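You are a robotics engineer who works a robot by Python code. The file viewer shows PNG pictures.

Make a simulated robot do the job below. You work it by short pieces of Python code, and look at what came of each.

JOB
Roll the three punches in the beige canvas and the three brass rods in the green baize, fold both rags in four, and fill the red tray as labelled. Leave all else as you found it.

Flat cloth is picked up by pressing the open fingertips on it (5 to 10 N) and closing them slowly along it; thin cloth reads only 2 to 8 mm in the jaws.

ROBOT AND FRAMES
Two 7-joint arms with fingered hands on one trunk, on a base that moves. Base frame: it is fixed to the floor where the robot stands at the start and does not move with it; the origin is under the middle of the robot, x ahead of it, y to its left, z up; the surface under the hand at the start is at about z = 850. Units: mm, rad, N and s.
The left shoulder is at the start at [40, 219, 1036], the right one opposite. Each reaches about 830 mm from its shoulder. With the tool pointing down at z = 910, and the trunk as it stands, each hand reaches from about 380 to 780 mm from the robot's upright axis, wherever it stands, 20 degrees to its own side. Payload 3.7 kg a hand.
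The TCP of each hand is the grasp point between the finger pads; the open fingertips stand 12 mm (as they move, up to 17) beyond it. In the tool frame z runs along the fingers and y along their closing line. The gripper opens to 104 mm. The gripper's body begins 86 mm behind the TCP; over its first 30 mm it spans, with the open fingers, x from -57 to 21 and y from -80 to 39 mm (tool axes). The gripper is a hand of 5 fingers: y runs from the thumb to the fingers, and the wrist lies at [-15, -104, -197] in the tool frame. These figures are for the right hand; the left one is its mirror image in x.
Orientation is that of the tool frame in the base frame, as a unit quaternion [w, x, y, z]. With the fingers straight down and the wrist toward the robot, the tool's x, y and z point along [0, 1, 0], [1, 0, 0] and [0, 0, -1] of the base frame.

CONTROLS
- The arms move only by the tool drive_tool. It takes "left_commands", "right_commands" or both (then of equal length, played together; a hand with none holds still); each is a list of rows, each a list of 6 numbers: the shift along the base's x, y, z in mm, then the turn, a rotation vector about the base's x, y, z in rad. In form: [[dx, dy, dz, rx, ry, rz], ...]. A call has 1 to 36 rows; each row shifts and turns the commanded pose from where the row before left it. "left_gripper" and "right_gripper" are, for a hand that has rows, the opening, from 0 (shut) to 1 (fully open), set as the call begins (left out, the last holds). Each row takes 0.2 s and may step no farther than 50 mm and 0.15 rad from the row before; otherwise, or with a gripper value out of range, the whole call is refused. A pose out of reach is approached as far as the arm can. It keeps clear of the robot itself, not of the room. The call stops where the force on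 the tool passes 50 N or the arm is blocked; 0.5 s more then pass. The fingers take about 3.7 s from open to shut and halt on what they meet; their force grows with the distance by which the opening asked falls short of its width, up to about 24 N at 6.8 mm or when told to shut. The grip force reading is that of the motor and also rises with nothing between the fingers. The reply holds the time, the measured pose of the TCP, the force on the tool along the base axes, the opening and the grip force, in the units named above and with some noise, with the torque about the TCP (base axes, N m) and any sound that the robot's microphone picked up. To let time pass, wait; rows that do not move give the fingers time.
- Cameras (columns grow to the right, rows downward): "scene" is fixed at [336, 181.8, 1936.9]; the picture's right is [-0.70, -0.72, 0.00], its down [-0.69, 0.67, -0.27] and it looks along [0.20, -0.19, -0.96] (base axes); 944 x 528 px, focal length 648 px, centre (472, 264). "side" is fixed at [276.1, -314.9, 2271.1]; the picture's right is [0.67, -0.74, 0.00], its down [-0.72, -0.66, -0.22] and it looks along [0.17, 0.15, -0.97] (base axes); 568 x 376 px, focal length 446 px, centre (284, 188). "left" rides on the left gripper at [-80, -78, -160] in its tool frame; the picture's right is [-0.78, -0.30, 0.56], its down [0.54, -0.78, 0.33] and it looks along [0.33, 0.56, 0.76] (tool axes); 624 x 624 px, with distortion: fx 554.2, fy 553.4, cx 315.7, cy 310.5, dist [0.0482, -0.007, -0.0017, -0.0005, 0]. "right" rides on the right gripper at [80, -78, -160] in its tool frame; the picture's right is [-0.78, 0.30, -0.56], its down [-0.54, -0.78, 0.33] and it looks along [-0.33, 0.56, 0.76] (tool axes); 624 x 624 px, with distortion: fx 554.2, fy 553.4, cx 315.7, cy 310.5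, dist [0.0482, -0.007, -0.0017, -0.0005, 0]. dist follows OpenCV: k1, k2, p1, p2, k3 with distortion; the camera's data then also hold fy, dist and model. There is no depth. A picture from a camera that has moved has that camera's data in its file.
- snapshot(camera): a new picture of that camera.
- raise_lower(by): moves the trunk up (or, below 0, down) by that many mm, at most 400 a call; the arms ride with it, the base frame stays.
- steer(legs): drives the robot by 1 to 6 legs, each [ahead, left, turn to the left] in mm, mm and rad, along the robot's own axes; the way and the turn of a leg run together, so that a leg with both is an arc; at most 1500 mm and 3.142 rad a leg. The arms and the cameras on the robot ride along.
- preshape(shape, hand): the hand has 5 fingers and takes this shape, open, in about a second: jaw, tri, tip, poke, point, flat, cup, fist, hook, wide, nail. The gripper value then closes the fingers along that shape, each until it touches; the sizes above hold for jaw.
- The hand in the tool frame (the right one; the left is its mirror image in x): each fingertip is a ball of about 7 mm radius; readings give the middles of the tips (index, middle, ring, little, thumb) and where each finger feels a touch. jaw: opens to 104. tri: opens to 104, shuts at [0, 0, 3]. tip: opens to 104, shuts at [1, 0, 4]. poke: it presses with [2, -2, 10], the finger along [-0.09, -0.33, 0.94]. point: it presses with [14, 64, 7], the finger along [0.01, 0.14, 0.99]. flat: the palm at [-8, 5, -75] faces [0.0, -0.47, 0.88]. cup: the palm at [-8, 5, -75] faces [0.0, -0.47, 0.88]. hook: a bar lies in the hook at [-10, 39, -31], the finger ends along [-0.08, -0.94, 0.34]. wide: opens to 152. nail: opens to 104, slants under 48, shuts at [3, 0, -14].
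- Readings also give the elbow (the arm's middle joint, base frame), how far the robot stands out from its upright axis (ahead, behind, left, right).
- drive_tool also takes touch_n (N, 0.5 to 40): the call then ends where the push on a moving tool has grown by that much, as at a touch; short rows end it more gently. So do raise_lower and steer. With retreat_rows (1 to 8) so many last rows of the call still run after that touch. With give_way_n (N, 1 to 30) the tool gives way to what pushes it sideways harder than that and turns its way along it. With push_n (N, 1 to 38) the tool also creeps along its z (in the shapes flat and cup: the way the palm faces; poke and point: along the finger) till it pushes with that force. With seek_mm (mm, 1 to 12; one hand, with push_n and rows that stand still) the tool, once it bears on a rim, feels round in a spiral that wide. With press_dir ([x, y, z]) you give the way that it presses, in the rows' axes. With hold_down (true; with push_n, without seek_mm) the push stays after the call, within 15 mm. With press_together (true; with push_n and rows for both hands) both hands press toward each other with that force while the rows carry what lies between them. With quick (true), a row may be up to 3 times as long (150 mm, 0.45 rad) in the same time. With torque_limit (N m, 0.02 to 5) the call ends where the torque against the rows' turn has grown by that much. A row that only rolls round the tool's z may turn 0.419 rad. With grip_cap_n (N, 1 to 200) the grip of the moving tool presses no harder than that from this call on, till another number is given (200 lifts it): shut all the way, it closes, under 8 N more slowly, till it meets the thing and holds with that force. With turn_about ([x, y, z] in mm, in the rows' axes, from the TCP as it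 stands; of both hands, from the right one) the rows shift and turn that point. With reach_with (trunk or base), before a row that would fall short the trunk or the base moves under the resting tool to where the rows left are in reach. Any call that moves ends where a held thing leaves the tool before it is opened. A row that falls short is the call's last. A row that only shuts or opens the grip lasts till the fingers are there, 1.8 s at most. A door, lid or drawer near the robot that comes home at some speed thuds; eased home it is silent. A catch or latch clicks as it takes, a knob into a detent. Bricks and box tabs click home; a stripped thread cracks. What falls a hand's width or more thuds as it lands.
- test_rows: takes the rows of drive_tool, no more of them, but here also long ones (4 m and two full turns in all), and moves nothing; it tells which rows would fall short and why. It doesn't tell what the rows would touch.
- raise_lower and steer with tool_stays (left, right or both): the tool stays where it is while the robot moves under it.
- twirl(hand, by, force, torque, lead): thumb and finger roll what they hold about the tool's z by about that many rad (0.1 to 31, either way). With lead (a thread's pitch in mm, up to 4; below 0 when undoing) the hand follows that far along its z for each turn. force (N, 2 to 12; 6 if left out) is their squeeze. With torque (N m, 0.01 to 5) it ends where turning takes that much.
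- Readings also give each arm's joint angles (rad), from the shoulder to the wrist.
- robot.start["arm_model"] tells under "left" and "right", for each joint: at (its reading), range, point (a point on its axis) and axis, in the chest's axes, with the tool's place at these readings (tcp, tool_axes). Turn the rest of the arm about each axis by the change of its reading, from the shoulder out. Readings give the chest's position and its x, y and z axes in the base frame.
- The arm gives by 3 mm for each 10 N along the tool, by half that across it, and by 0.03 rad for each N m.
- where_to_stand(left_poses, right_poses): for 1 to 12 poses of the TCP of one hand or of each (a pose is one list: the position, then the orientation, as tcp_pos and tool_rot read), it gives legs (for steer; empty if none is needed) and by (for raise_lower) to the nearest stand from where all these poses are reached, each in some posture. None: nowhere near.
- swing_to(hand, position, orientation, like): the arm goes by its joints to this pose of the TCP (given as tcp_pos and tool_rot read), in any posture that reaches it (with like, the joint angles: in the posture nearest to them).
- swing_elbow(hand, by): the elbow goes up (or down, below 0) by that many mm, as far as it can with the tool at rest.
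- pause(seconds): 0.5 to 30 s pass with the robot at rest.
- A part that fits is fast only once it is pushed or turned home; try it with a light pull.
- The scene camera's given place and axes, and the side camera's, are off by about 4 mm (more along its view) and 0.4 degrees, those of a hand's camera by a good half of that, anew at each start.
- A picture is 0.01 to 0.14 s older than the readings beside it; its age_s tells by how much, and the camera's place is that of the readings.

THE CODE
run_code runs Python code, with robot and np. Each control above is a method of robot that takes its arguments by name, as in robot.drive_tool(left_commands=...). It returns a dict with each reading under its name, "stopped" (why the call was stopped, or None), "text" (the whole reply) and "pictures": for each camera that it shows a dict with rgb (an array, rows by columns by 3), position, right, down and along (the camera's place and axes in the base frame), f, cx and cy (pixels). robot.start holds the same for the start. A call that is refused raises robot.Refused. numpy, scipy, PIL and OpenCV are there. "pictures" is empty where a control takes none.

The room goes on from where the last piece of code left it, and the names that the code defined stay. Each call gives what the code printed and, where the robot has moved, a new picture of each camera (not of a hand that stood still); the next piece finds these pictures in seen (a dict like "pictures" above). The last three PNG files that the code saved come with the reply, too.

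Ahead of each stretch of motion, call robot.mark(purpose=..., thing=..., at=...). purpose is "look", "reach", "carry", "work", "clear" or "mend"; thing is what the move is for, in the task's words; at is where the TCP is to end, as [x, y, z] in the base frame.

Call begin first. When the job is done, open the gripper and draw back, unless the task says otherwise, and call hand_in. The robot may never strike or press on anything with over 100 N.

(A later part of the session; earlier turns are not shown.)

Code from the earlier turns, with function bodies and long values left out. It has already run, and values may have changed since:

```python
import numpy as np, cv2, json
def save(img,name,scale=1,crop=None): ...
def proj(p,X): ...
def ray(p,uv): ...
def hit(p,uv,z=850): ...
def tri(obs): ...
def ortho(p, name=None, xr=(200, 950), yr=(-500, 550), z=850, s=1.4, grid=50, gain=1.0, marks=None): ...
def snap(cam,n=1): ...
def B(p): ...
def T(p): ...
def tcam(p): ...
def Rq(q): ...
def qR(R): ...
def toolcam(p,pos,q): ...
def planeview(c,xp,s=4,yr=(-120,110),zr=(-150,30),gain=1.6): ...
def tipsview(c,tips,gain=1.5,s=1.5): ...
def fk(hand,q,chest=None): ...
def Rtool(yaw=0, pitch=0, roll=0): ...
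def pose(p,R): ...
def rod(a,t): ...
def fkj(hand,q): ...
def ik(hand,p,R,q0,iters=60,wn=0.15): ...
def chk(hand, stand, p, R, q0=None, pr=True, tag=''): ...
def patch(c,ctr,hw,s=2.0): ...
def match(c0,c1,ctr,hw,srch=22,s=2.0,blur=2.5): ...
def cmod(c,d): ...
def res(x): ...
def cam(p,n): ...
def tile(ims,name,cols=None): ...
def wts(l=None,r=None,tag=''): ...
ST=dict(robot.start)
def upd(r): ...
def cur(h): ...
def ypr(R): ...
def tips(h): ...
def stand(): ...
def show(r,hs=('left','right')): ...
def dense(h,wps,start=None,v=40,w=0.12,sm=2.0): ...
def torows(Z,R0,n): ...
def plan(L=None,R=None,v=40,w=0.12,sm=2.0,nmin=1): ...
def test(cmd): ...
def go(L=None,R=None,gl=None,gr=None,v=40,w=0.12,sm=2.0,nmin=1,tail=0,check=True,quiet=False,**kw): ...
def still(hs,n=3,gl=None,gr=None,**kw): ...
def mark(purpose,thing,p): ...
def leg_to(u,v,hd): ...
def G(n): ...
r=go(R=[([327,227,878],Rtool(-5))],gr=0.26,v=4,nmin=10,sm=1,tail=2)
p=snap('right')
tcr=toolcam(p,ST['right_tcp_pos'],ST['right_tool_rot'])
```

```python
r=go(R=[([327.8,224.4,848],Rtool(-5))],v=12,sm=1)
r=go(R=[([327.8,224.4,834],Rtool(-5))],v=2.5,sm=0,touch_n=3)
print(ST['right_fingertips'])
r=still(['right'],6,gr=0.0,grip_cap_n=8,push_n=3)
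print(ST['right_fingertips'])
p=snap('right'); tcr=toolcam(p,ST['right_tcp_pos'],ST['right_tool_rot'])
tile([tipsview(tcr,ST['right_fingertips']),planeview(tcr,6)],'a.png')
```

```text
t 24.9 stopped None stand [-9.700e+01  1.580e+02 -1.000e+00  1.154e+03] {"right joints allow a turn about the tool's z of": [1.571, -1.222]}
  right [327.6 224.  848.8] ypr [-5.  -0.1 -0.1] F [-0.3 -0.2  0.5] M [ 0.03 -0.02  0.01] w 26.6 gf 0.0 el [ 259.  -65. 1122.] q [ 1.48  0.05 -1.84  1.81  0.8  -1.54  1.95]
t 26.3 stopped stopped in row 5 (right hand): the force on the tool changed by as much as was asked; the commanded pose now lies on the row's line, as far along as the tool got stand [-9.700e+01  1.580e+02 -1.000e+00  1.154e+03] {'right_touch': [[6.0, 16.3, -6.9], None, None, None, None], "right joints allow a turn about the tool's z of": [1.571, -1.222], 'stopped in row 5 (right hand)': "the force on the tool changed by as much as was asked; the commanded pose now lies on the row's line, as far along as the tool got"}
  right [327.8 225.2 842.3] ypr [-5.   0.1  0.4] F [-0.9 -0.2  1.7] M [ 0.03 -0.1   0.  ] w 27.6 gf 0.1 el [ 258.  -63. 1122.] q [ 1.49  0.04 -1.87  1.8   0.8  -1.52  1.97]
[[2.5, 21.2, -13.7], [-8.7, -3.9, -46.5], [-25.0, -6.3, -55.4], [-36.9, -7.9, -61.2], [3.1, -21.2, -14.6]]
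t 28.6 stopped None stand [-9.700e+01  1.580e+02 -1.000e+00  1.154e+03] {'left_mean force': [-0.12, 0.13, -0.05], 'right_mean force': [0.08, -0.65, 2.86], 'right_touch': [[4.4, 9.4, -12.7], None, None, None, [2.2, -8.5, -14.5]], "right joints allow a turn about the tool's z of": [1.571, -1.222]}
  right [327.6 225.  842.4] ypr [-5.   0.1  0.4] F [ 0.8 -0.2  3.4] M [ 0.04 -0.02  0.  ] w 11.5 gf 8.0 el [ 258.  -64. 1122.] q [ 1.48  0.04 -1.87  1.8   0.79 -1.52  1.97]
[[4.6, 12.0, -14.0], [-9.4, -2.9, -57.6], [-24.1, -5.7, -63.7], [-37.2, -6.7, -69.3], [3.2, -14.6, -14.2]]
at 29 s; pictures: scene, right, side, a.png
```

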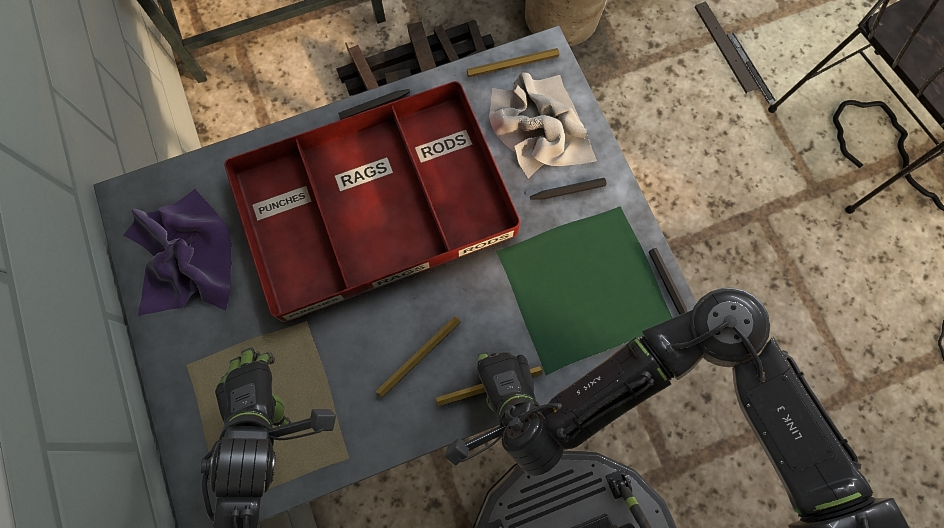

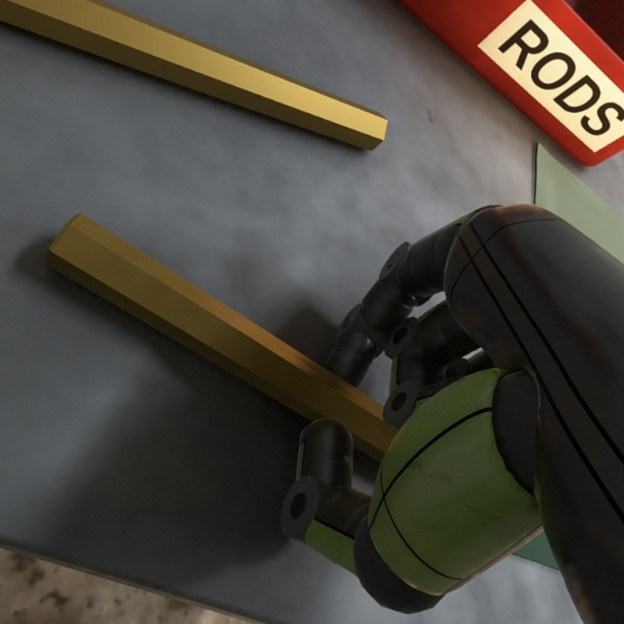

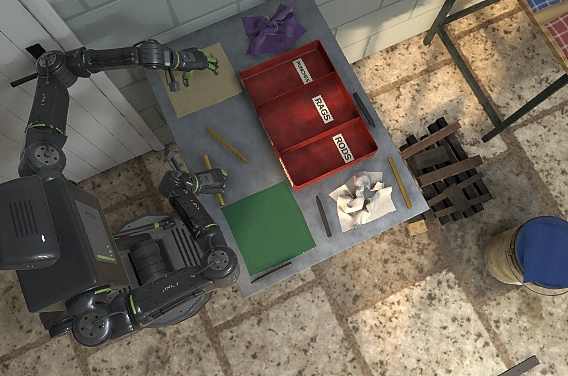

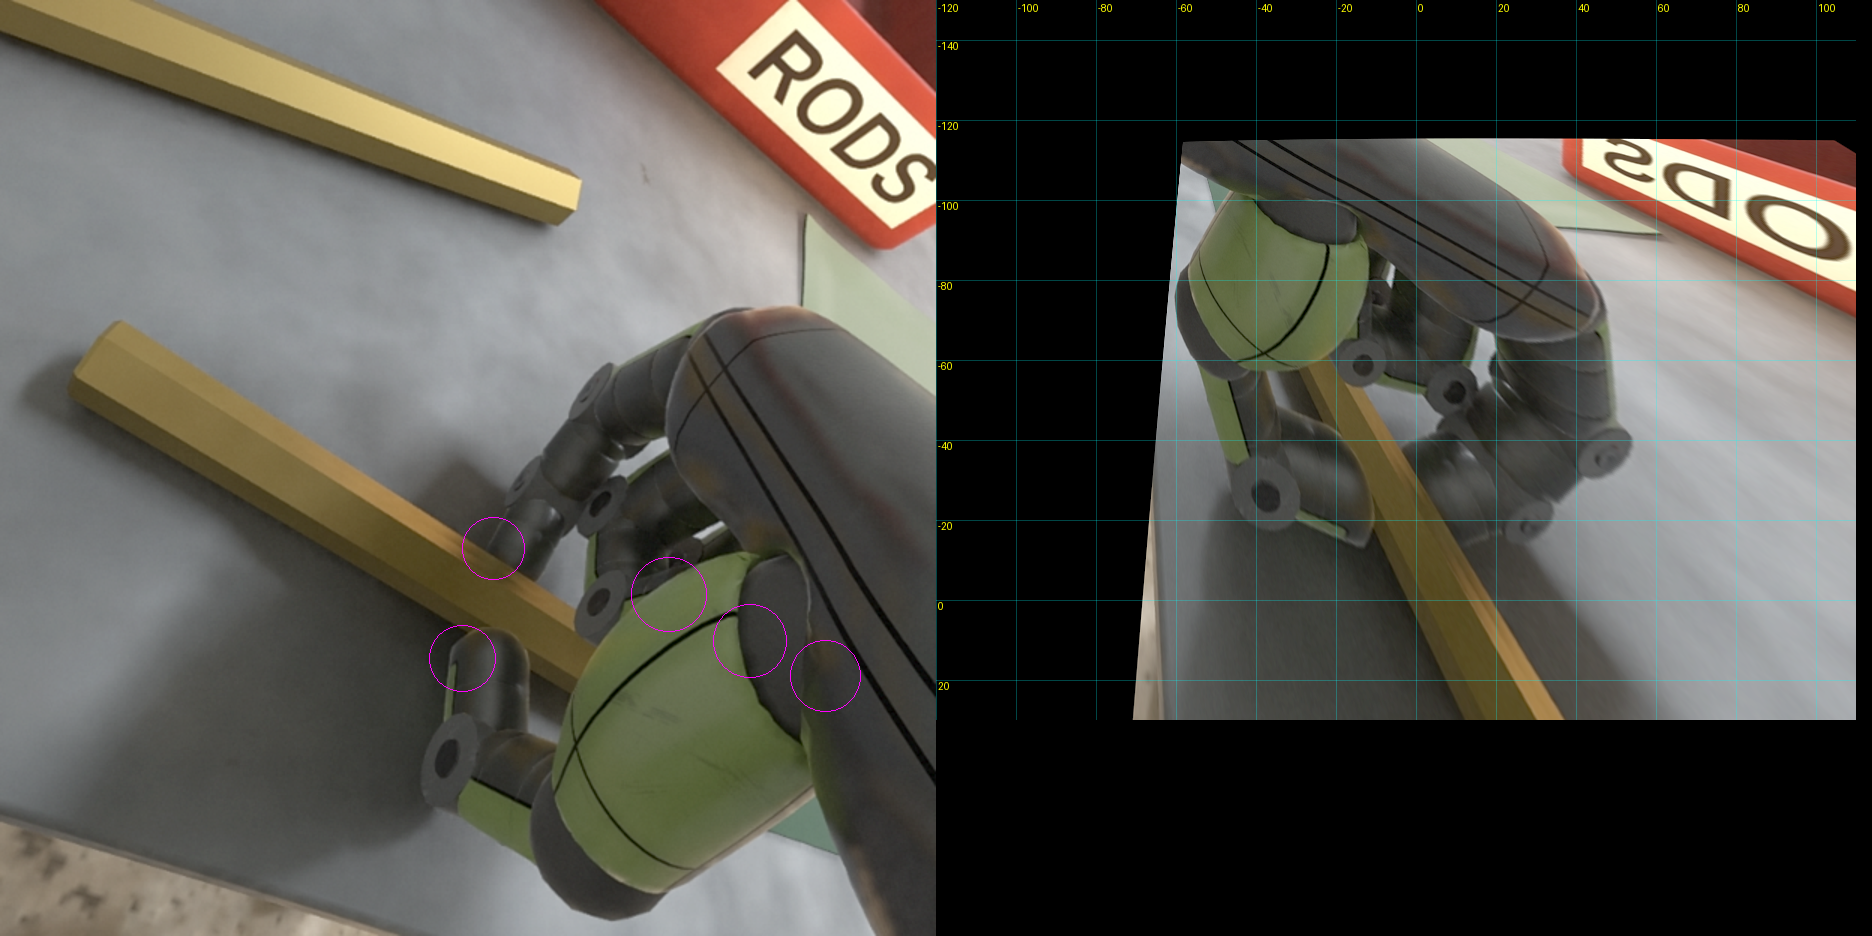

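```python
mark('carry','brass rod',[393,15,846])
r=go(R=[([327.6,225,872],None)],v=8,sm=0.5,tail=2)
print(ST['right_fingertips'])
```

```text
t 30.3 stopped None stand [-9.700e+01  1.580e+02 -1.000e+00  1.154e+03] {'left_mean force': [-0.14, 0.14, -0.03], 'right_mean force': [0.0, -0.11, -2.38], 'right_touch': [[0.1, 4.9, -9.1], None, None, None, [2.8, -9.2, -9.9]], "right joints allow a turn about the tool's z of": [1.571, -1.222]}
  right [327.8 224.8 871.4] ypr [-5.   0.   0.3] F [-0.1 -0.5 -2.1] M [0.03 0.   0.02] w 9.1 gf 7.8 el [ 260.  -68. 1136.] q [ 1.53  0.06 -1.81  1.84  0.85 -1.56  1.94]
[[2.9, 10.7, -13.6], [-9.4, -3.4, -58.9], [-25.3, -5.0, -64.5], [-37.0, -4.9, -69.8], [3.2, -14.6, -14.2]]
at 30 s; pictures: scene, right, side
```

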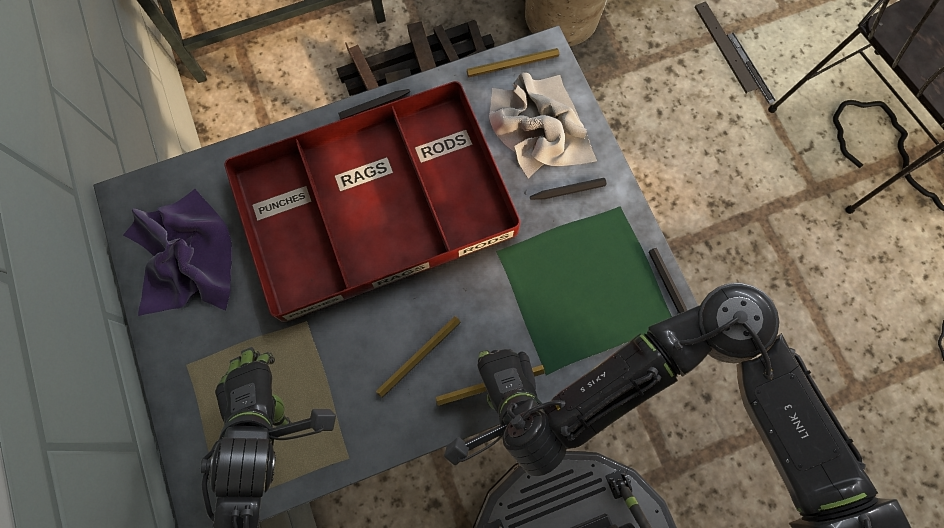

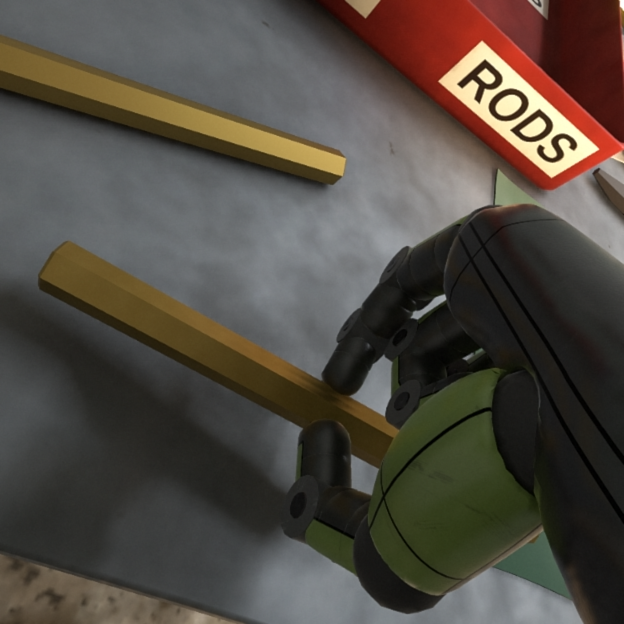

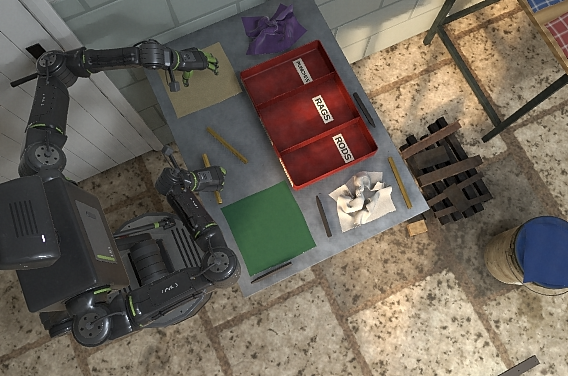

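```python
r=go(R=[([391,13.5,866],Rtool(-1.2))],v=32,sm=2)
if not r['stopped']:
    r=go(R=[([391,13.5,846],None)],v=4,sm=0,touch_n=2)
print(ST['right_fingertips'])
```

```text
t 32.7 stopped None stand [-9.700e+01  1.580e+02 -1.000e+00  1.155e+03] {'right_touch': [[-0.1, 5.2, -8.7], None, None, None, [3.7, -8.2, -8.6]], "right joints allow a turn about the tool's z of": [1.92, -0.698]}
  right [391.1  13.5 866.1] ypr [-1.3  0.1 -0.2] F [-0.4 -0.1 -2.1] M [-0.01 -0.03  0.  ] w 8.4 gf 7.9 el [ 191. -261. 1159.] q [ 1.61  0.72 -1.94  2.02  0.76 -1.17  1.58]
t 34.5 stopped stopped in row 5 (right hand): the force on the tool changed by as much as was asked; the commanded pose now lies on the row's line, as far along as the tool got stand [-9.700e+01  1.580e+02 -1.000e+00  1.155e+03] {'right_touch': [[1.3, 6.1, -9.1], None, None, None, [1.2, -9.5, -9.1]], "right joints allow a turn about the tool's z of": [1.92, -0.698], 'stopped in row 5 (right hand)': "the force on the tool changed by as much as was asked; the commanded pose now lies on the row's line, as far along as the tool got"}
  right [390.7  14.  847.9] ypr [-1.3  0.1 -0.1] F [-0.2 -0.4 -1.3] M [ 0.04 -0.    0.  ] w 8.8 gf 8.1 el [ 192. -260. 1148.] q [ 1.57  0.71 -1.95  2.    0.71 -1.16  1.6 ]
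[[3.1, 11.9, -13.5], [-9.4, -3.4, -58.9], [-25.4, -4.0, -65.5], [-37.7, -4.4, -71.5], [3.2, -14.6, -14.2]]
at 35 s; pictures: scene, right, side
```

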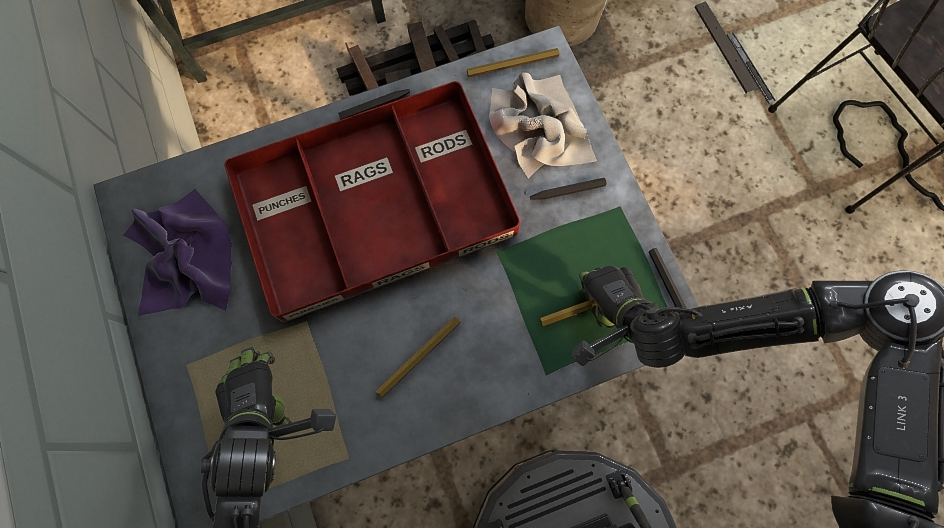

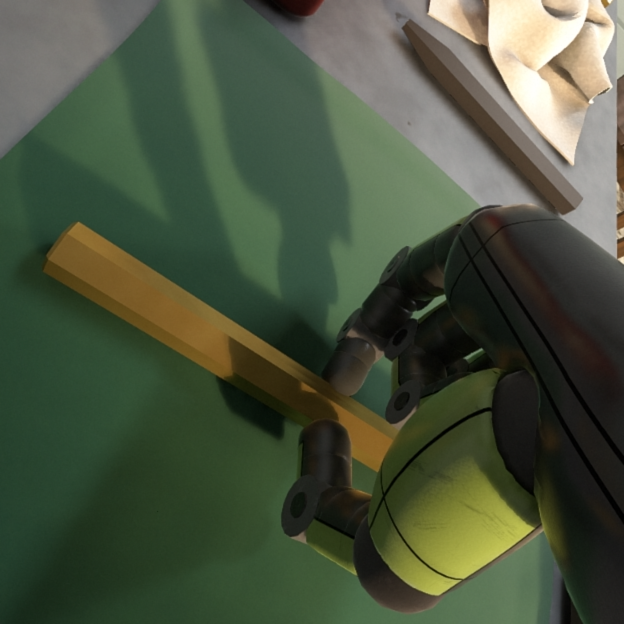

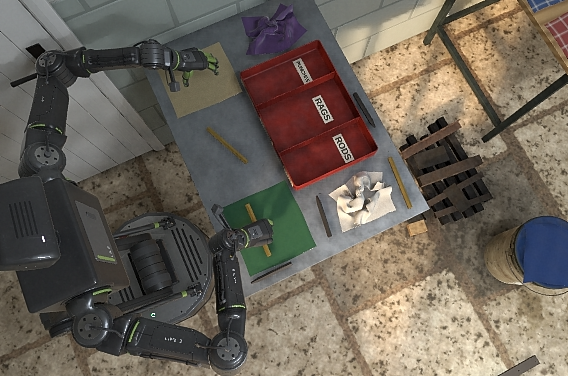

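```python
def nail_tcp(h,c,yaw,z):
    R=Rtool(yaw); o=np.array([3.0 if h=='right' else -3.0,-1.0,0])
    p=np.array([c[0],c[1],0.])-R@o; p[2]=z; return p,R
mark('clear','brass rod',[391,14,880])
r=still(['right'],3,gr=0.26)
p2,R2=nail_tcp('right',(417,318.5),21.7,872)
mark('reach','brass rod',[p2[0],p2[1],843])
r=go(R=[([391,14,885],None,20),(p2+[0,0,12],R2),(p2,R2,15)])
tile([ortho(G('scene') if 0 else cam(snap('scene'),'scene'),None,xr=(280,560),yr=(-140,160),z=858,s=3,grid=20,gain=1.3),ortho(cam(snap('right'),'right'),None,xr=(320,520),yr=(220,440),z=858,s=4,grid=20,gain=1.3,marks=[(417,318.5)])],'a.png',2)
```

```text
t 36.2 stopped None stand [-9.700e+01  1.580e+02 -1.000e+00  1.155e+03] {'left_mean force': [-0.14, 0.11, -0.13], 'right_mean force': [-0.17, -0.16, 0.05], "right joints allow a turn about the tool's z of": [1.92, -0.698]}
  right [391.1  13.9 848. ] ypr [-1.3  0.1 -0.2] F [0.  0.  0.2] M [0.01 0.03 0.  ] w 27.3 gf 0.0 el [ 193. -258. 1148.] q [ 1.57  0.7  -1.95  2.    0.71 -1.16  1.59]
t 39.2 stopped None stand [-9.700e+01  1.580e+02 -1.000e+00  1.155e+03] {"right joints allow a turn about the tool's z of": [0.873, -1.571]}
  right [419.  315.9 871.3] ypr [22.  -0.2  0.3] F [-0.1 -0.2  0.6] M [-0.    0.01 -0.01] w 27.3 gf 0.2 el [ 254.  -21. 1109.] q [ 1.43 -0.08 -1.67  1.31  0.87 -1.13  1.18]
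at 39 s; pictures: scene, right, side, a.png
```

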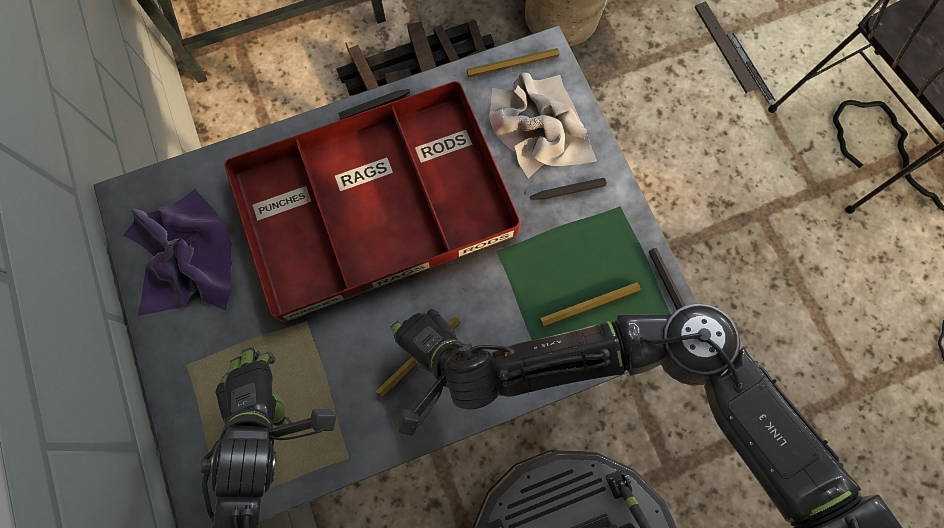

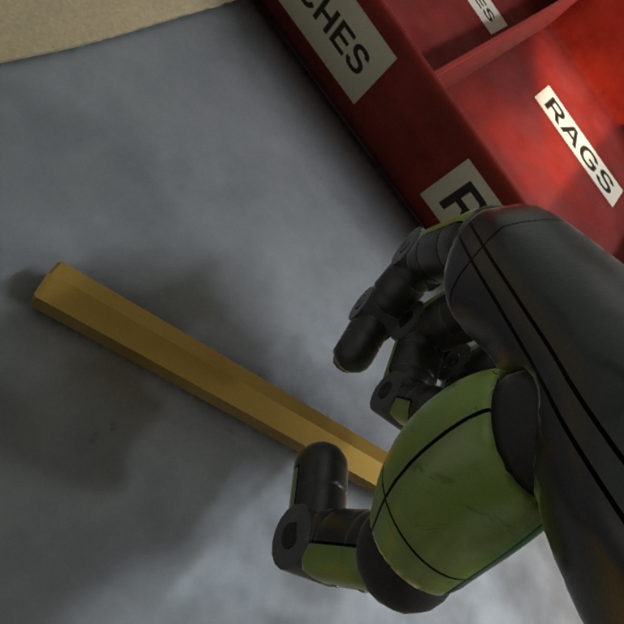

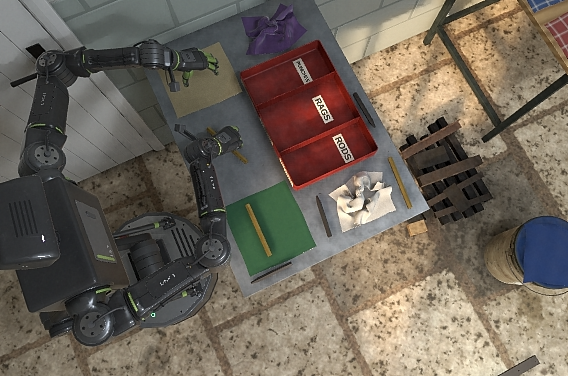

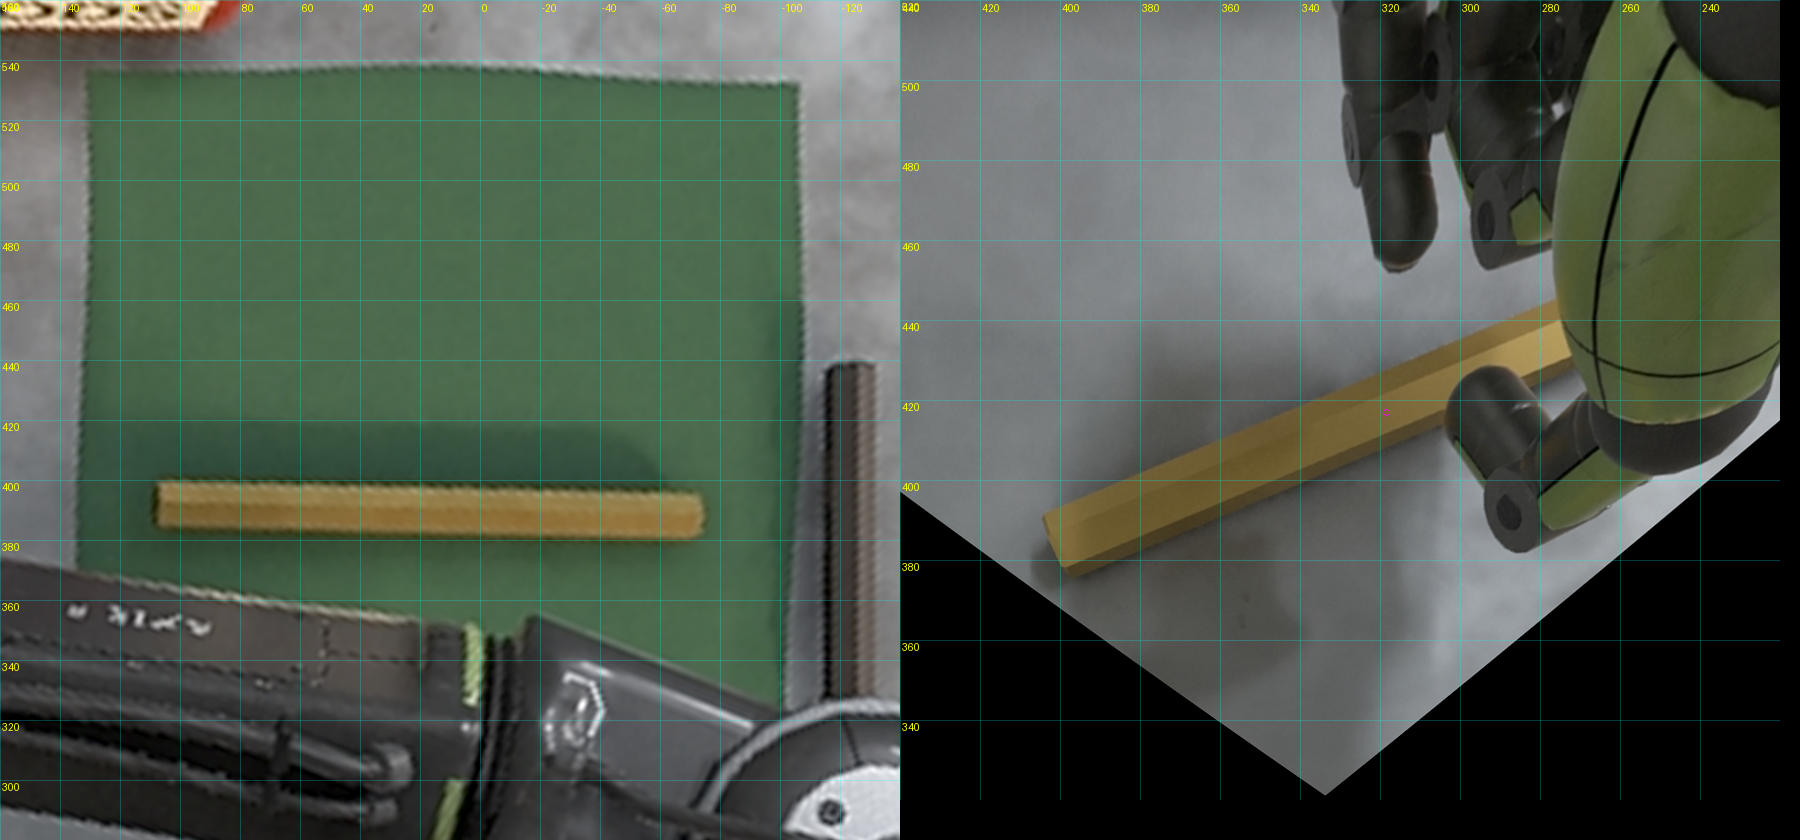

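```python
def nail_grasp(h,c,yaw,cap=12,zt=842,lift=872):
    p,R=nail_tcp(h,c,yaw,zt+6); K={'right':'R','left':'L'}[h]; g={'right':'gr','left':'gl'}[h]
    go(**{K:[(p,R)]},v=12,sm=1,quiet=True)
    r=go(**{K:[(p-[0,0,14],R)]},v=2.5,sm=0,touch_n=3,quiet=True)
    r=still([h],6,**{g:0.0},grip_cap_n=cap,push_n=3)
    return r
r=nail_grasp('right',(418,317.5),21.8)
mark('carry','brass rod',[407,13.5,861])
p,R=cur('right')
r=go(R=[([p[0],p[1],874],None)],v=8,sm=0.5,tail=1)
print(ST['right_fingertips'])
```

```text
t 41.8 stopped stopped in row 5 (right hand): the force on the tool changed by as much as was asked; the commanded pose now lies on the row's line, as far along as the tool got stand [-9.700e+01  1.580e+02 -1.000e+00  1.156e+03] {'right_touch': [[5.9, 16.4, -7.4], None, None, None, None], "right joints allow a turn about the tool's z of": [0.698, -1.396], 'stopped in row 5 (right hand)': "the force on the tool changed by as much as was asked; the commanded pose now lies on the row's line, as far along as the tool got"}
  right [420.6 315.4 841.7] ypr [21.6  0.2  0. ] F [0.7 0.1 2.3] M [-0.01  0.01 -0.02] w 27.3 gf 0.1 el [ 246.  -20. 1074.] q [ 1.31 -0.09 -1.62  1.26  0.74 -1.14  1.14]
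t 44.5 stopped None stand [-9.700e+01  1.580e+02 -1.000e+00  1.156e+03] {'left_mean force': [0.04, 0.11, -0.1], 'right_mean force': [0.94, -0.05, 3.29], 'right_touch': [[3.8, 9.1, -13.8], None, None, None, [2.4, -9.5, -13.7]], "right joints allow a turn about the tool's z of": [0.698, -1.396]}
  right [420.6 315.1 841.4] ypr [21.6  0.2  0. ] F [0.9 0.5 3.3] M [ 0.04 -0.03  0.  ] w 11.9 gf 12.1 el [ 246.  -21. 1074.] q [ 1.31 -0.09 -1.62  1.27  0.74 -1.14  1.14]
t 45.9 stopped None stand [-9.800e+01  1.580e+02 -1.000e+00  1.156e+03] {'right_touch': [[1.6, 6.3, -8.7], None, None, None, [3.5, -7.9, -10.6]], "right joints allow a turn about the tool's z of": [0.873, -1.571]}
  right [419.9 315.  873.6] ypr [21.6  0.  -0.2] F [-0.4 -0.1 -2.5] M [-0.01 -0.07 -0.02] w 8.4 gf 11.1 el [ 250.  -23. 1089.] q [ 1.36 -0.08 -1.57  1.31  0.78 -1.2   1.12]
[[3.4, 10.9, -13.0], [-8.3, -3.2, -58.2], [-25.1, -4.7, -65.0], [-35.8, -5.5, -70.2], [3.3, -13.0, -14.6]]
at 46 s; pictures: scene, right, side
```

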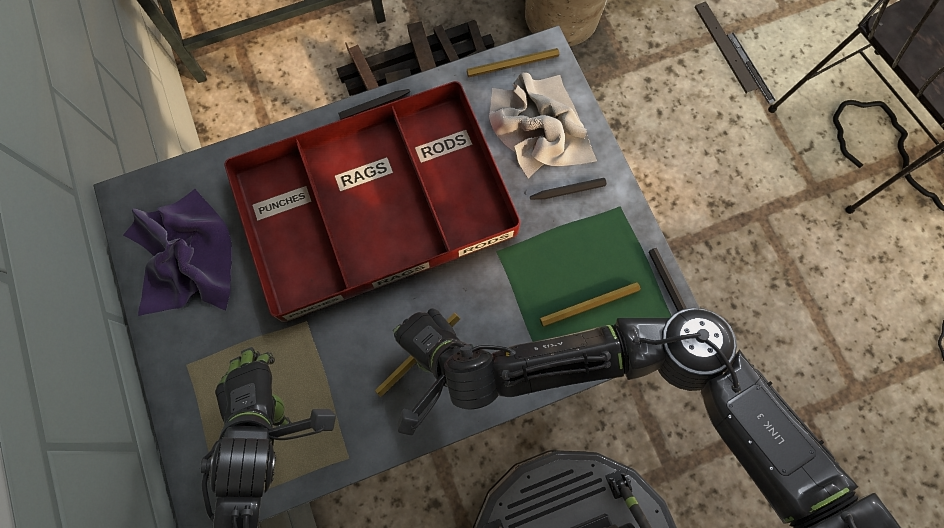

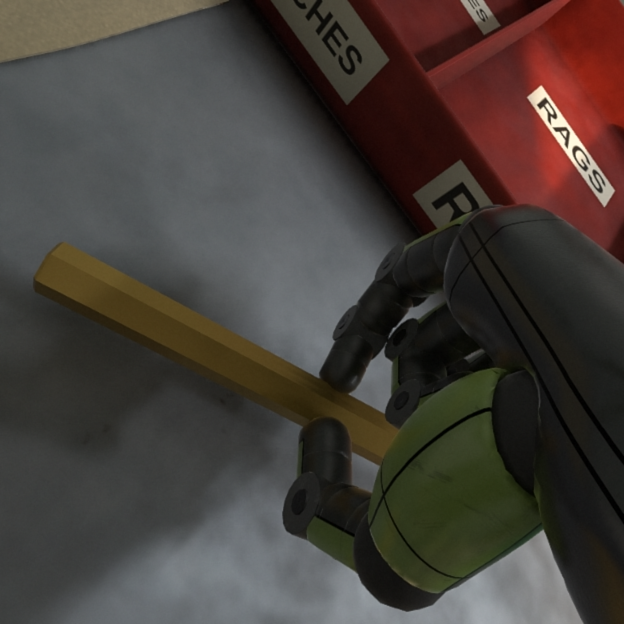

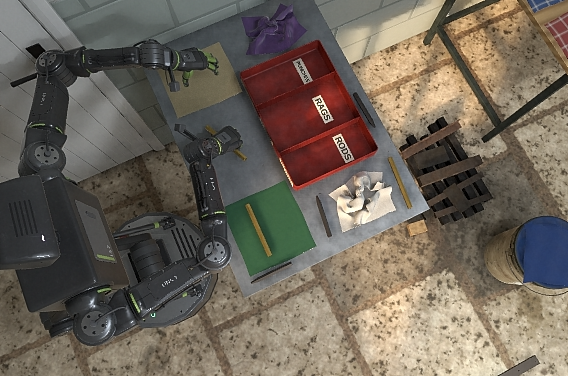

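```python
r=go(R=[([418,100,876],Rtool(4)),([408,14,872],Rtool(-1.3),25),([407.5,14,862],None,6)],v=34,sm=2)
print(ST['right_fingertips'])
ortho(cam(snap('right'),'right'),'a.png',xr=(340,480),yr=(-80,140),z=864,s=5,grid=20,gain=1.3)
```

```text
t 49.0 stopped None stand [-9.700e+01  1.580e+02 -1.000e+00  1.155e+03] {'right_touch': [[2.5, 6.2, -9.1], None, None, None, [4.3, -9.0, -9.6]], "right joints allow a turn about the tool's z of": [2.094, -3.665]}
  right [408.   13.8 861.6] ypr [-1.1  0.1  0.2] F [ 0.2 -0.2 -2.1] M [0.02 0.06 0.02] w 8.4 gf 12.5 el [ 179. -266. 1092.] q [ 1.31  0.74 -1.58  1.95  0.69 -1.28  1.35]
[[3.4, 10.9, -13.0], [-8.3, -3.2, -58.2], [-25.1, -4.7, -65.0], [-35.8, -5.5, -70.2], [3.3, -13.0, -14.6]]
at 49 s; pictures: scene, right, side, a.png
```

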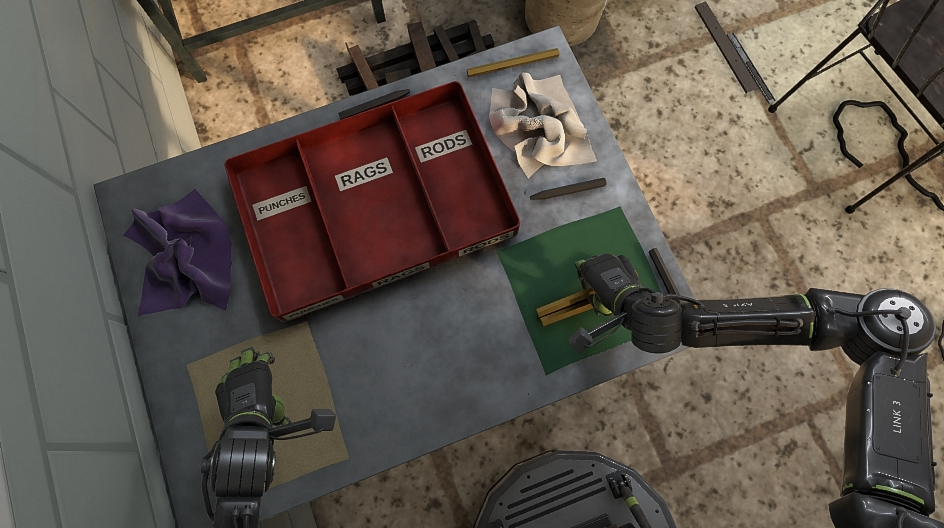

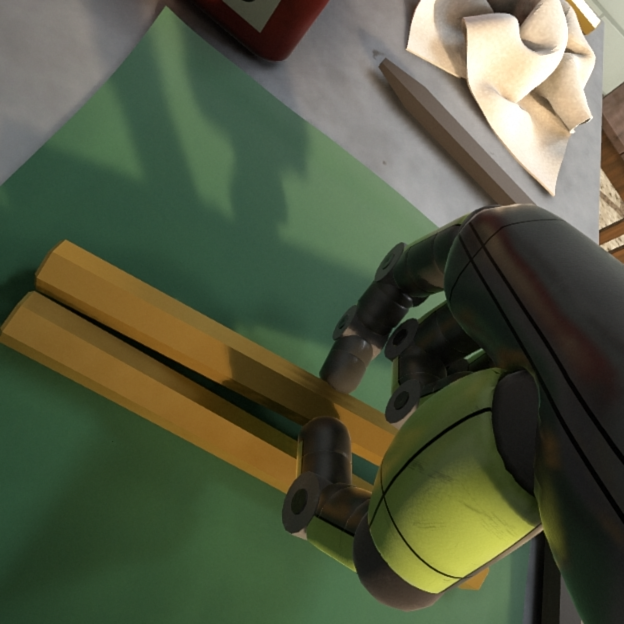

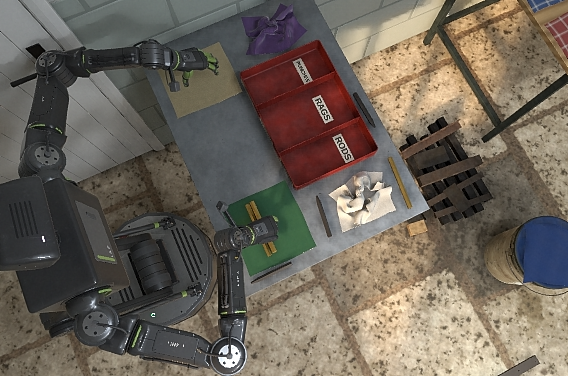

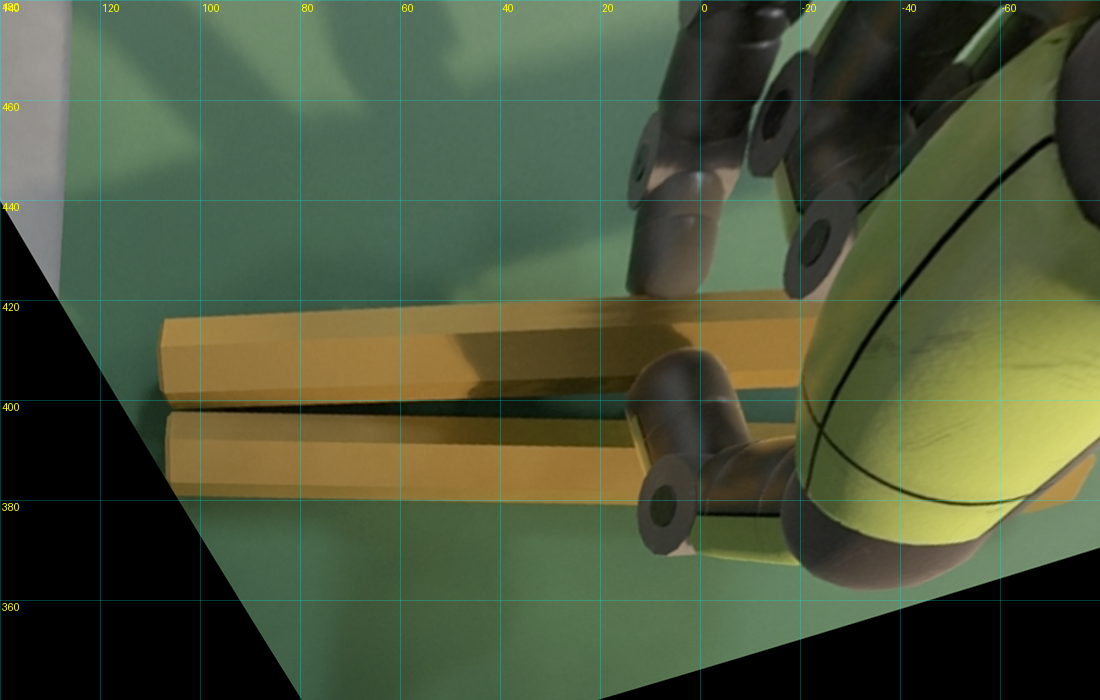

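```python
tile([ortho(cam(snap(n,3),n),None,xr=(350,450),yr=(-100,140),z=864,s=6,grid=20,gain=1.3) for n in['scene','side']],'a.png',1)
```

```text
at 49 s; pictures: a.png
```

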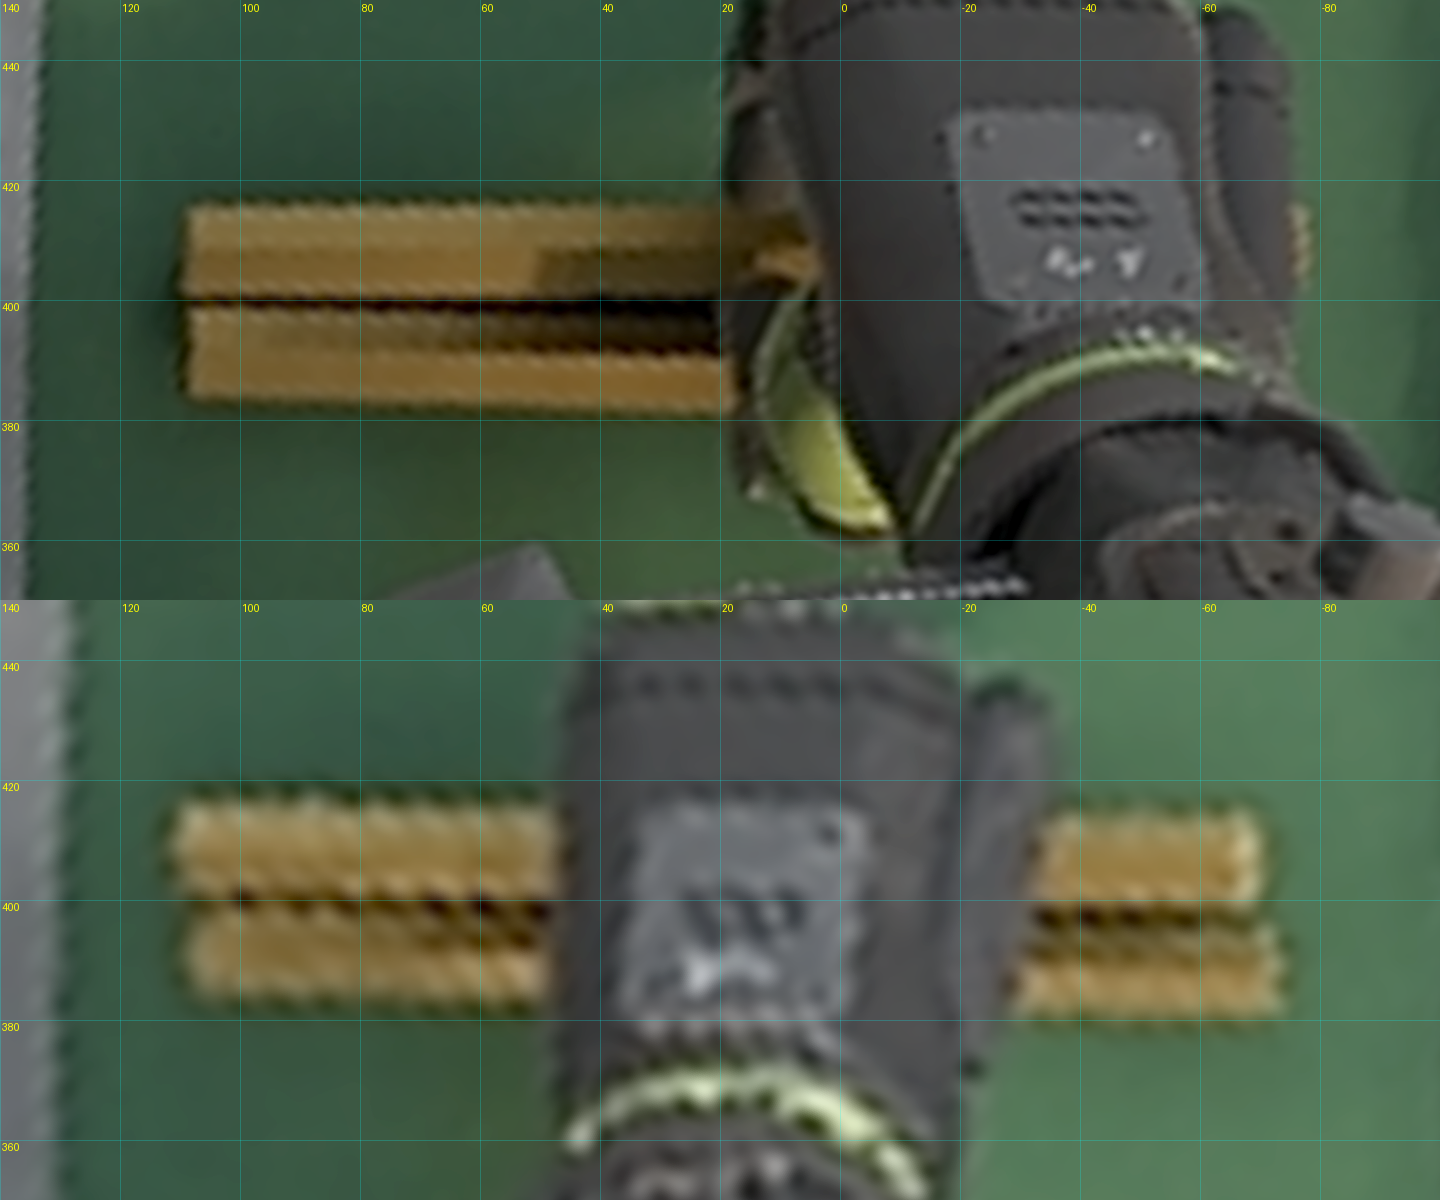

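```python
r=go(R=[([406.3,13.8,854],Rtool(-1.7))],v=2,sm=0,touch_n=1.5)
mark('clear','brass rod',[406,14,890])
r=still(['right'],3,gr=0.26)
pp,Rp=nail_tcp('right',(375,-125),90,874)
mark('reach','punch',[pp[0],pp[1],843])
p,R=cur('right')
r=go(R=[([p[0],p[1],888],None,15),(pp+[0,0,12],Rp),(pp,Rp,12)],w=0.135)
tile([ortho(cam(snap('scene'),'scene'),None,xr=(280,560),yr=(-170,160),z=858,s=3,grid=20,gain=1.3),ortho(cam(snap('right'),'right'),None,xr=(280,480),yr=(-170,40),z=858,s=4,grid=20,gain=1.3,marks=[(375,-125)])],'a.png',2)
```

```text
t 50.5 stopped stopped in row 4 (right hand): the force on the tool changed by as much as was asked; the commanded pose now lies on the row's line, as far along as the tool got stand [-9.700e+01  1.580e+02 -1.000e+00  1.155e+03] {'right_touch': [[1.7, 5.3, -8.5], None, None, None, [3.4, -7.8, -9.5]], "right joints allow a turn about the tool's z of": [1.92, -3.665], 'stopped in row 4 (right hand)': "the force on the tool changed by as much as was asked; the commanded pose now lies on the row's line, as far along as the tool got"}
  right [406.7  13.6 857.5] ypr [-1.6  0.1  0.1] F [ 0.3 -0.4 -1.8] M [0.03 0.06 0.01] w 8.4 gf 12.2 el [ 179. -265. 1090.] q [ 1.3   0.74 -1.58  1.95  0.68 -1.29  1.36]
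t 52.2 stopped None stand [-9.700e+01  1.580e+02 -1.000e+00  1.155e+03] {'left_mean force': [0.03, 0.04, -0.09], 'right_mean force': [-0.22, -0.11, 0.22], "right joints allow a turn about the tool's z of": [1.92, -3.665]}
  right [406.7  13.9 857.4] ypr [-1.6  0.1  0.1] F [-0.4 -0.3  0.4] M [ 0.04 -0.03  0.01] w 27.6 gf 0.0 el [ 179. -265. 1089.] q [ 1.3   0.74 -1.58  1.95  0.68 -1.29  1.36]
t 56.7 stopped None stand [-9.700e+01  1.580e+02 -1.000e+00  1.156e+03] {"right joints allow a turn about the tool's z of": [3.665, -2.094]}
  right [ 377.7 -123.8  873.7] ypr [89.9  0.1 -0.1] F [-0.5 -0.   0.4] M [-0.03 -0.09 -0.05] w 27.3 gf 0.0 el [ 116. -325. 1111.] q [ 1.31  1.02 -1.45  1.44  2.08 -1.23 -1.32]
at 57 s; pictures: scene, right, side, a.png
```

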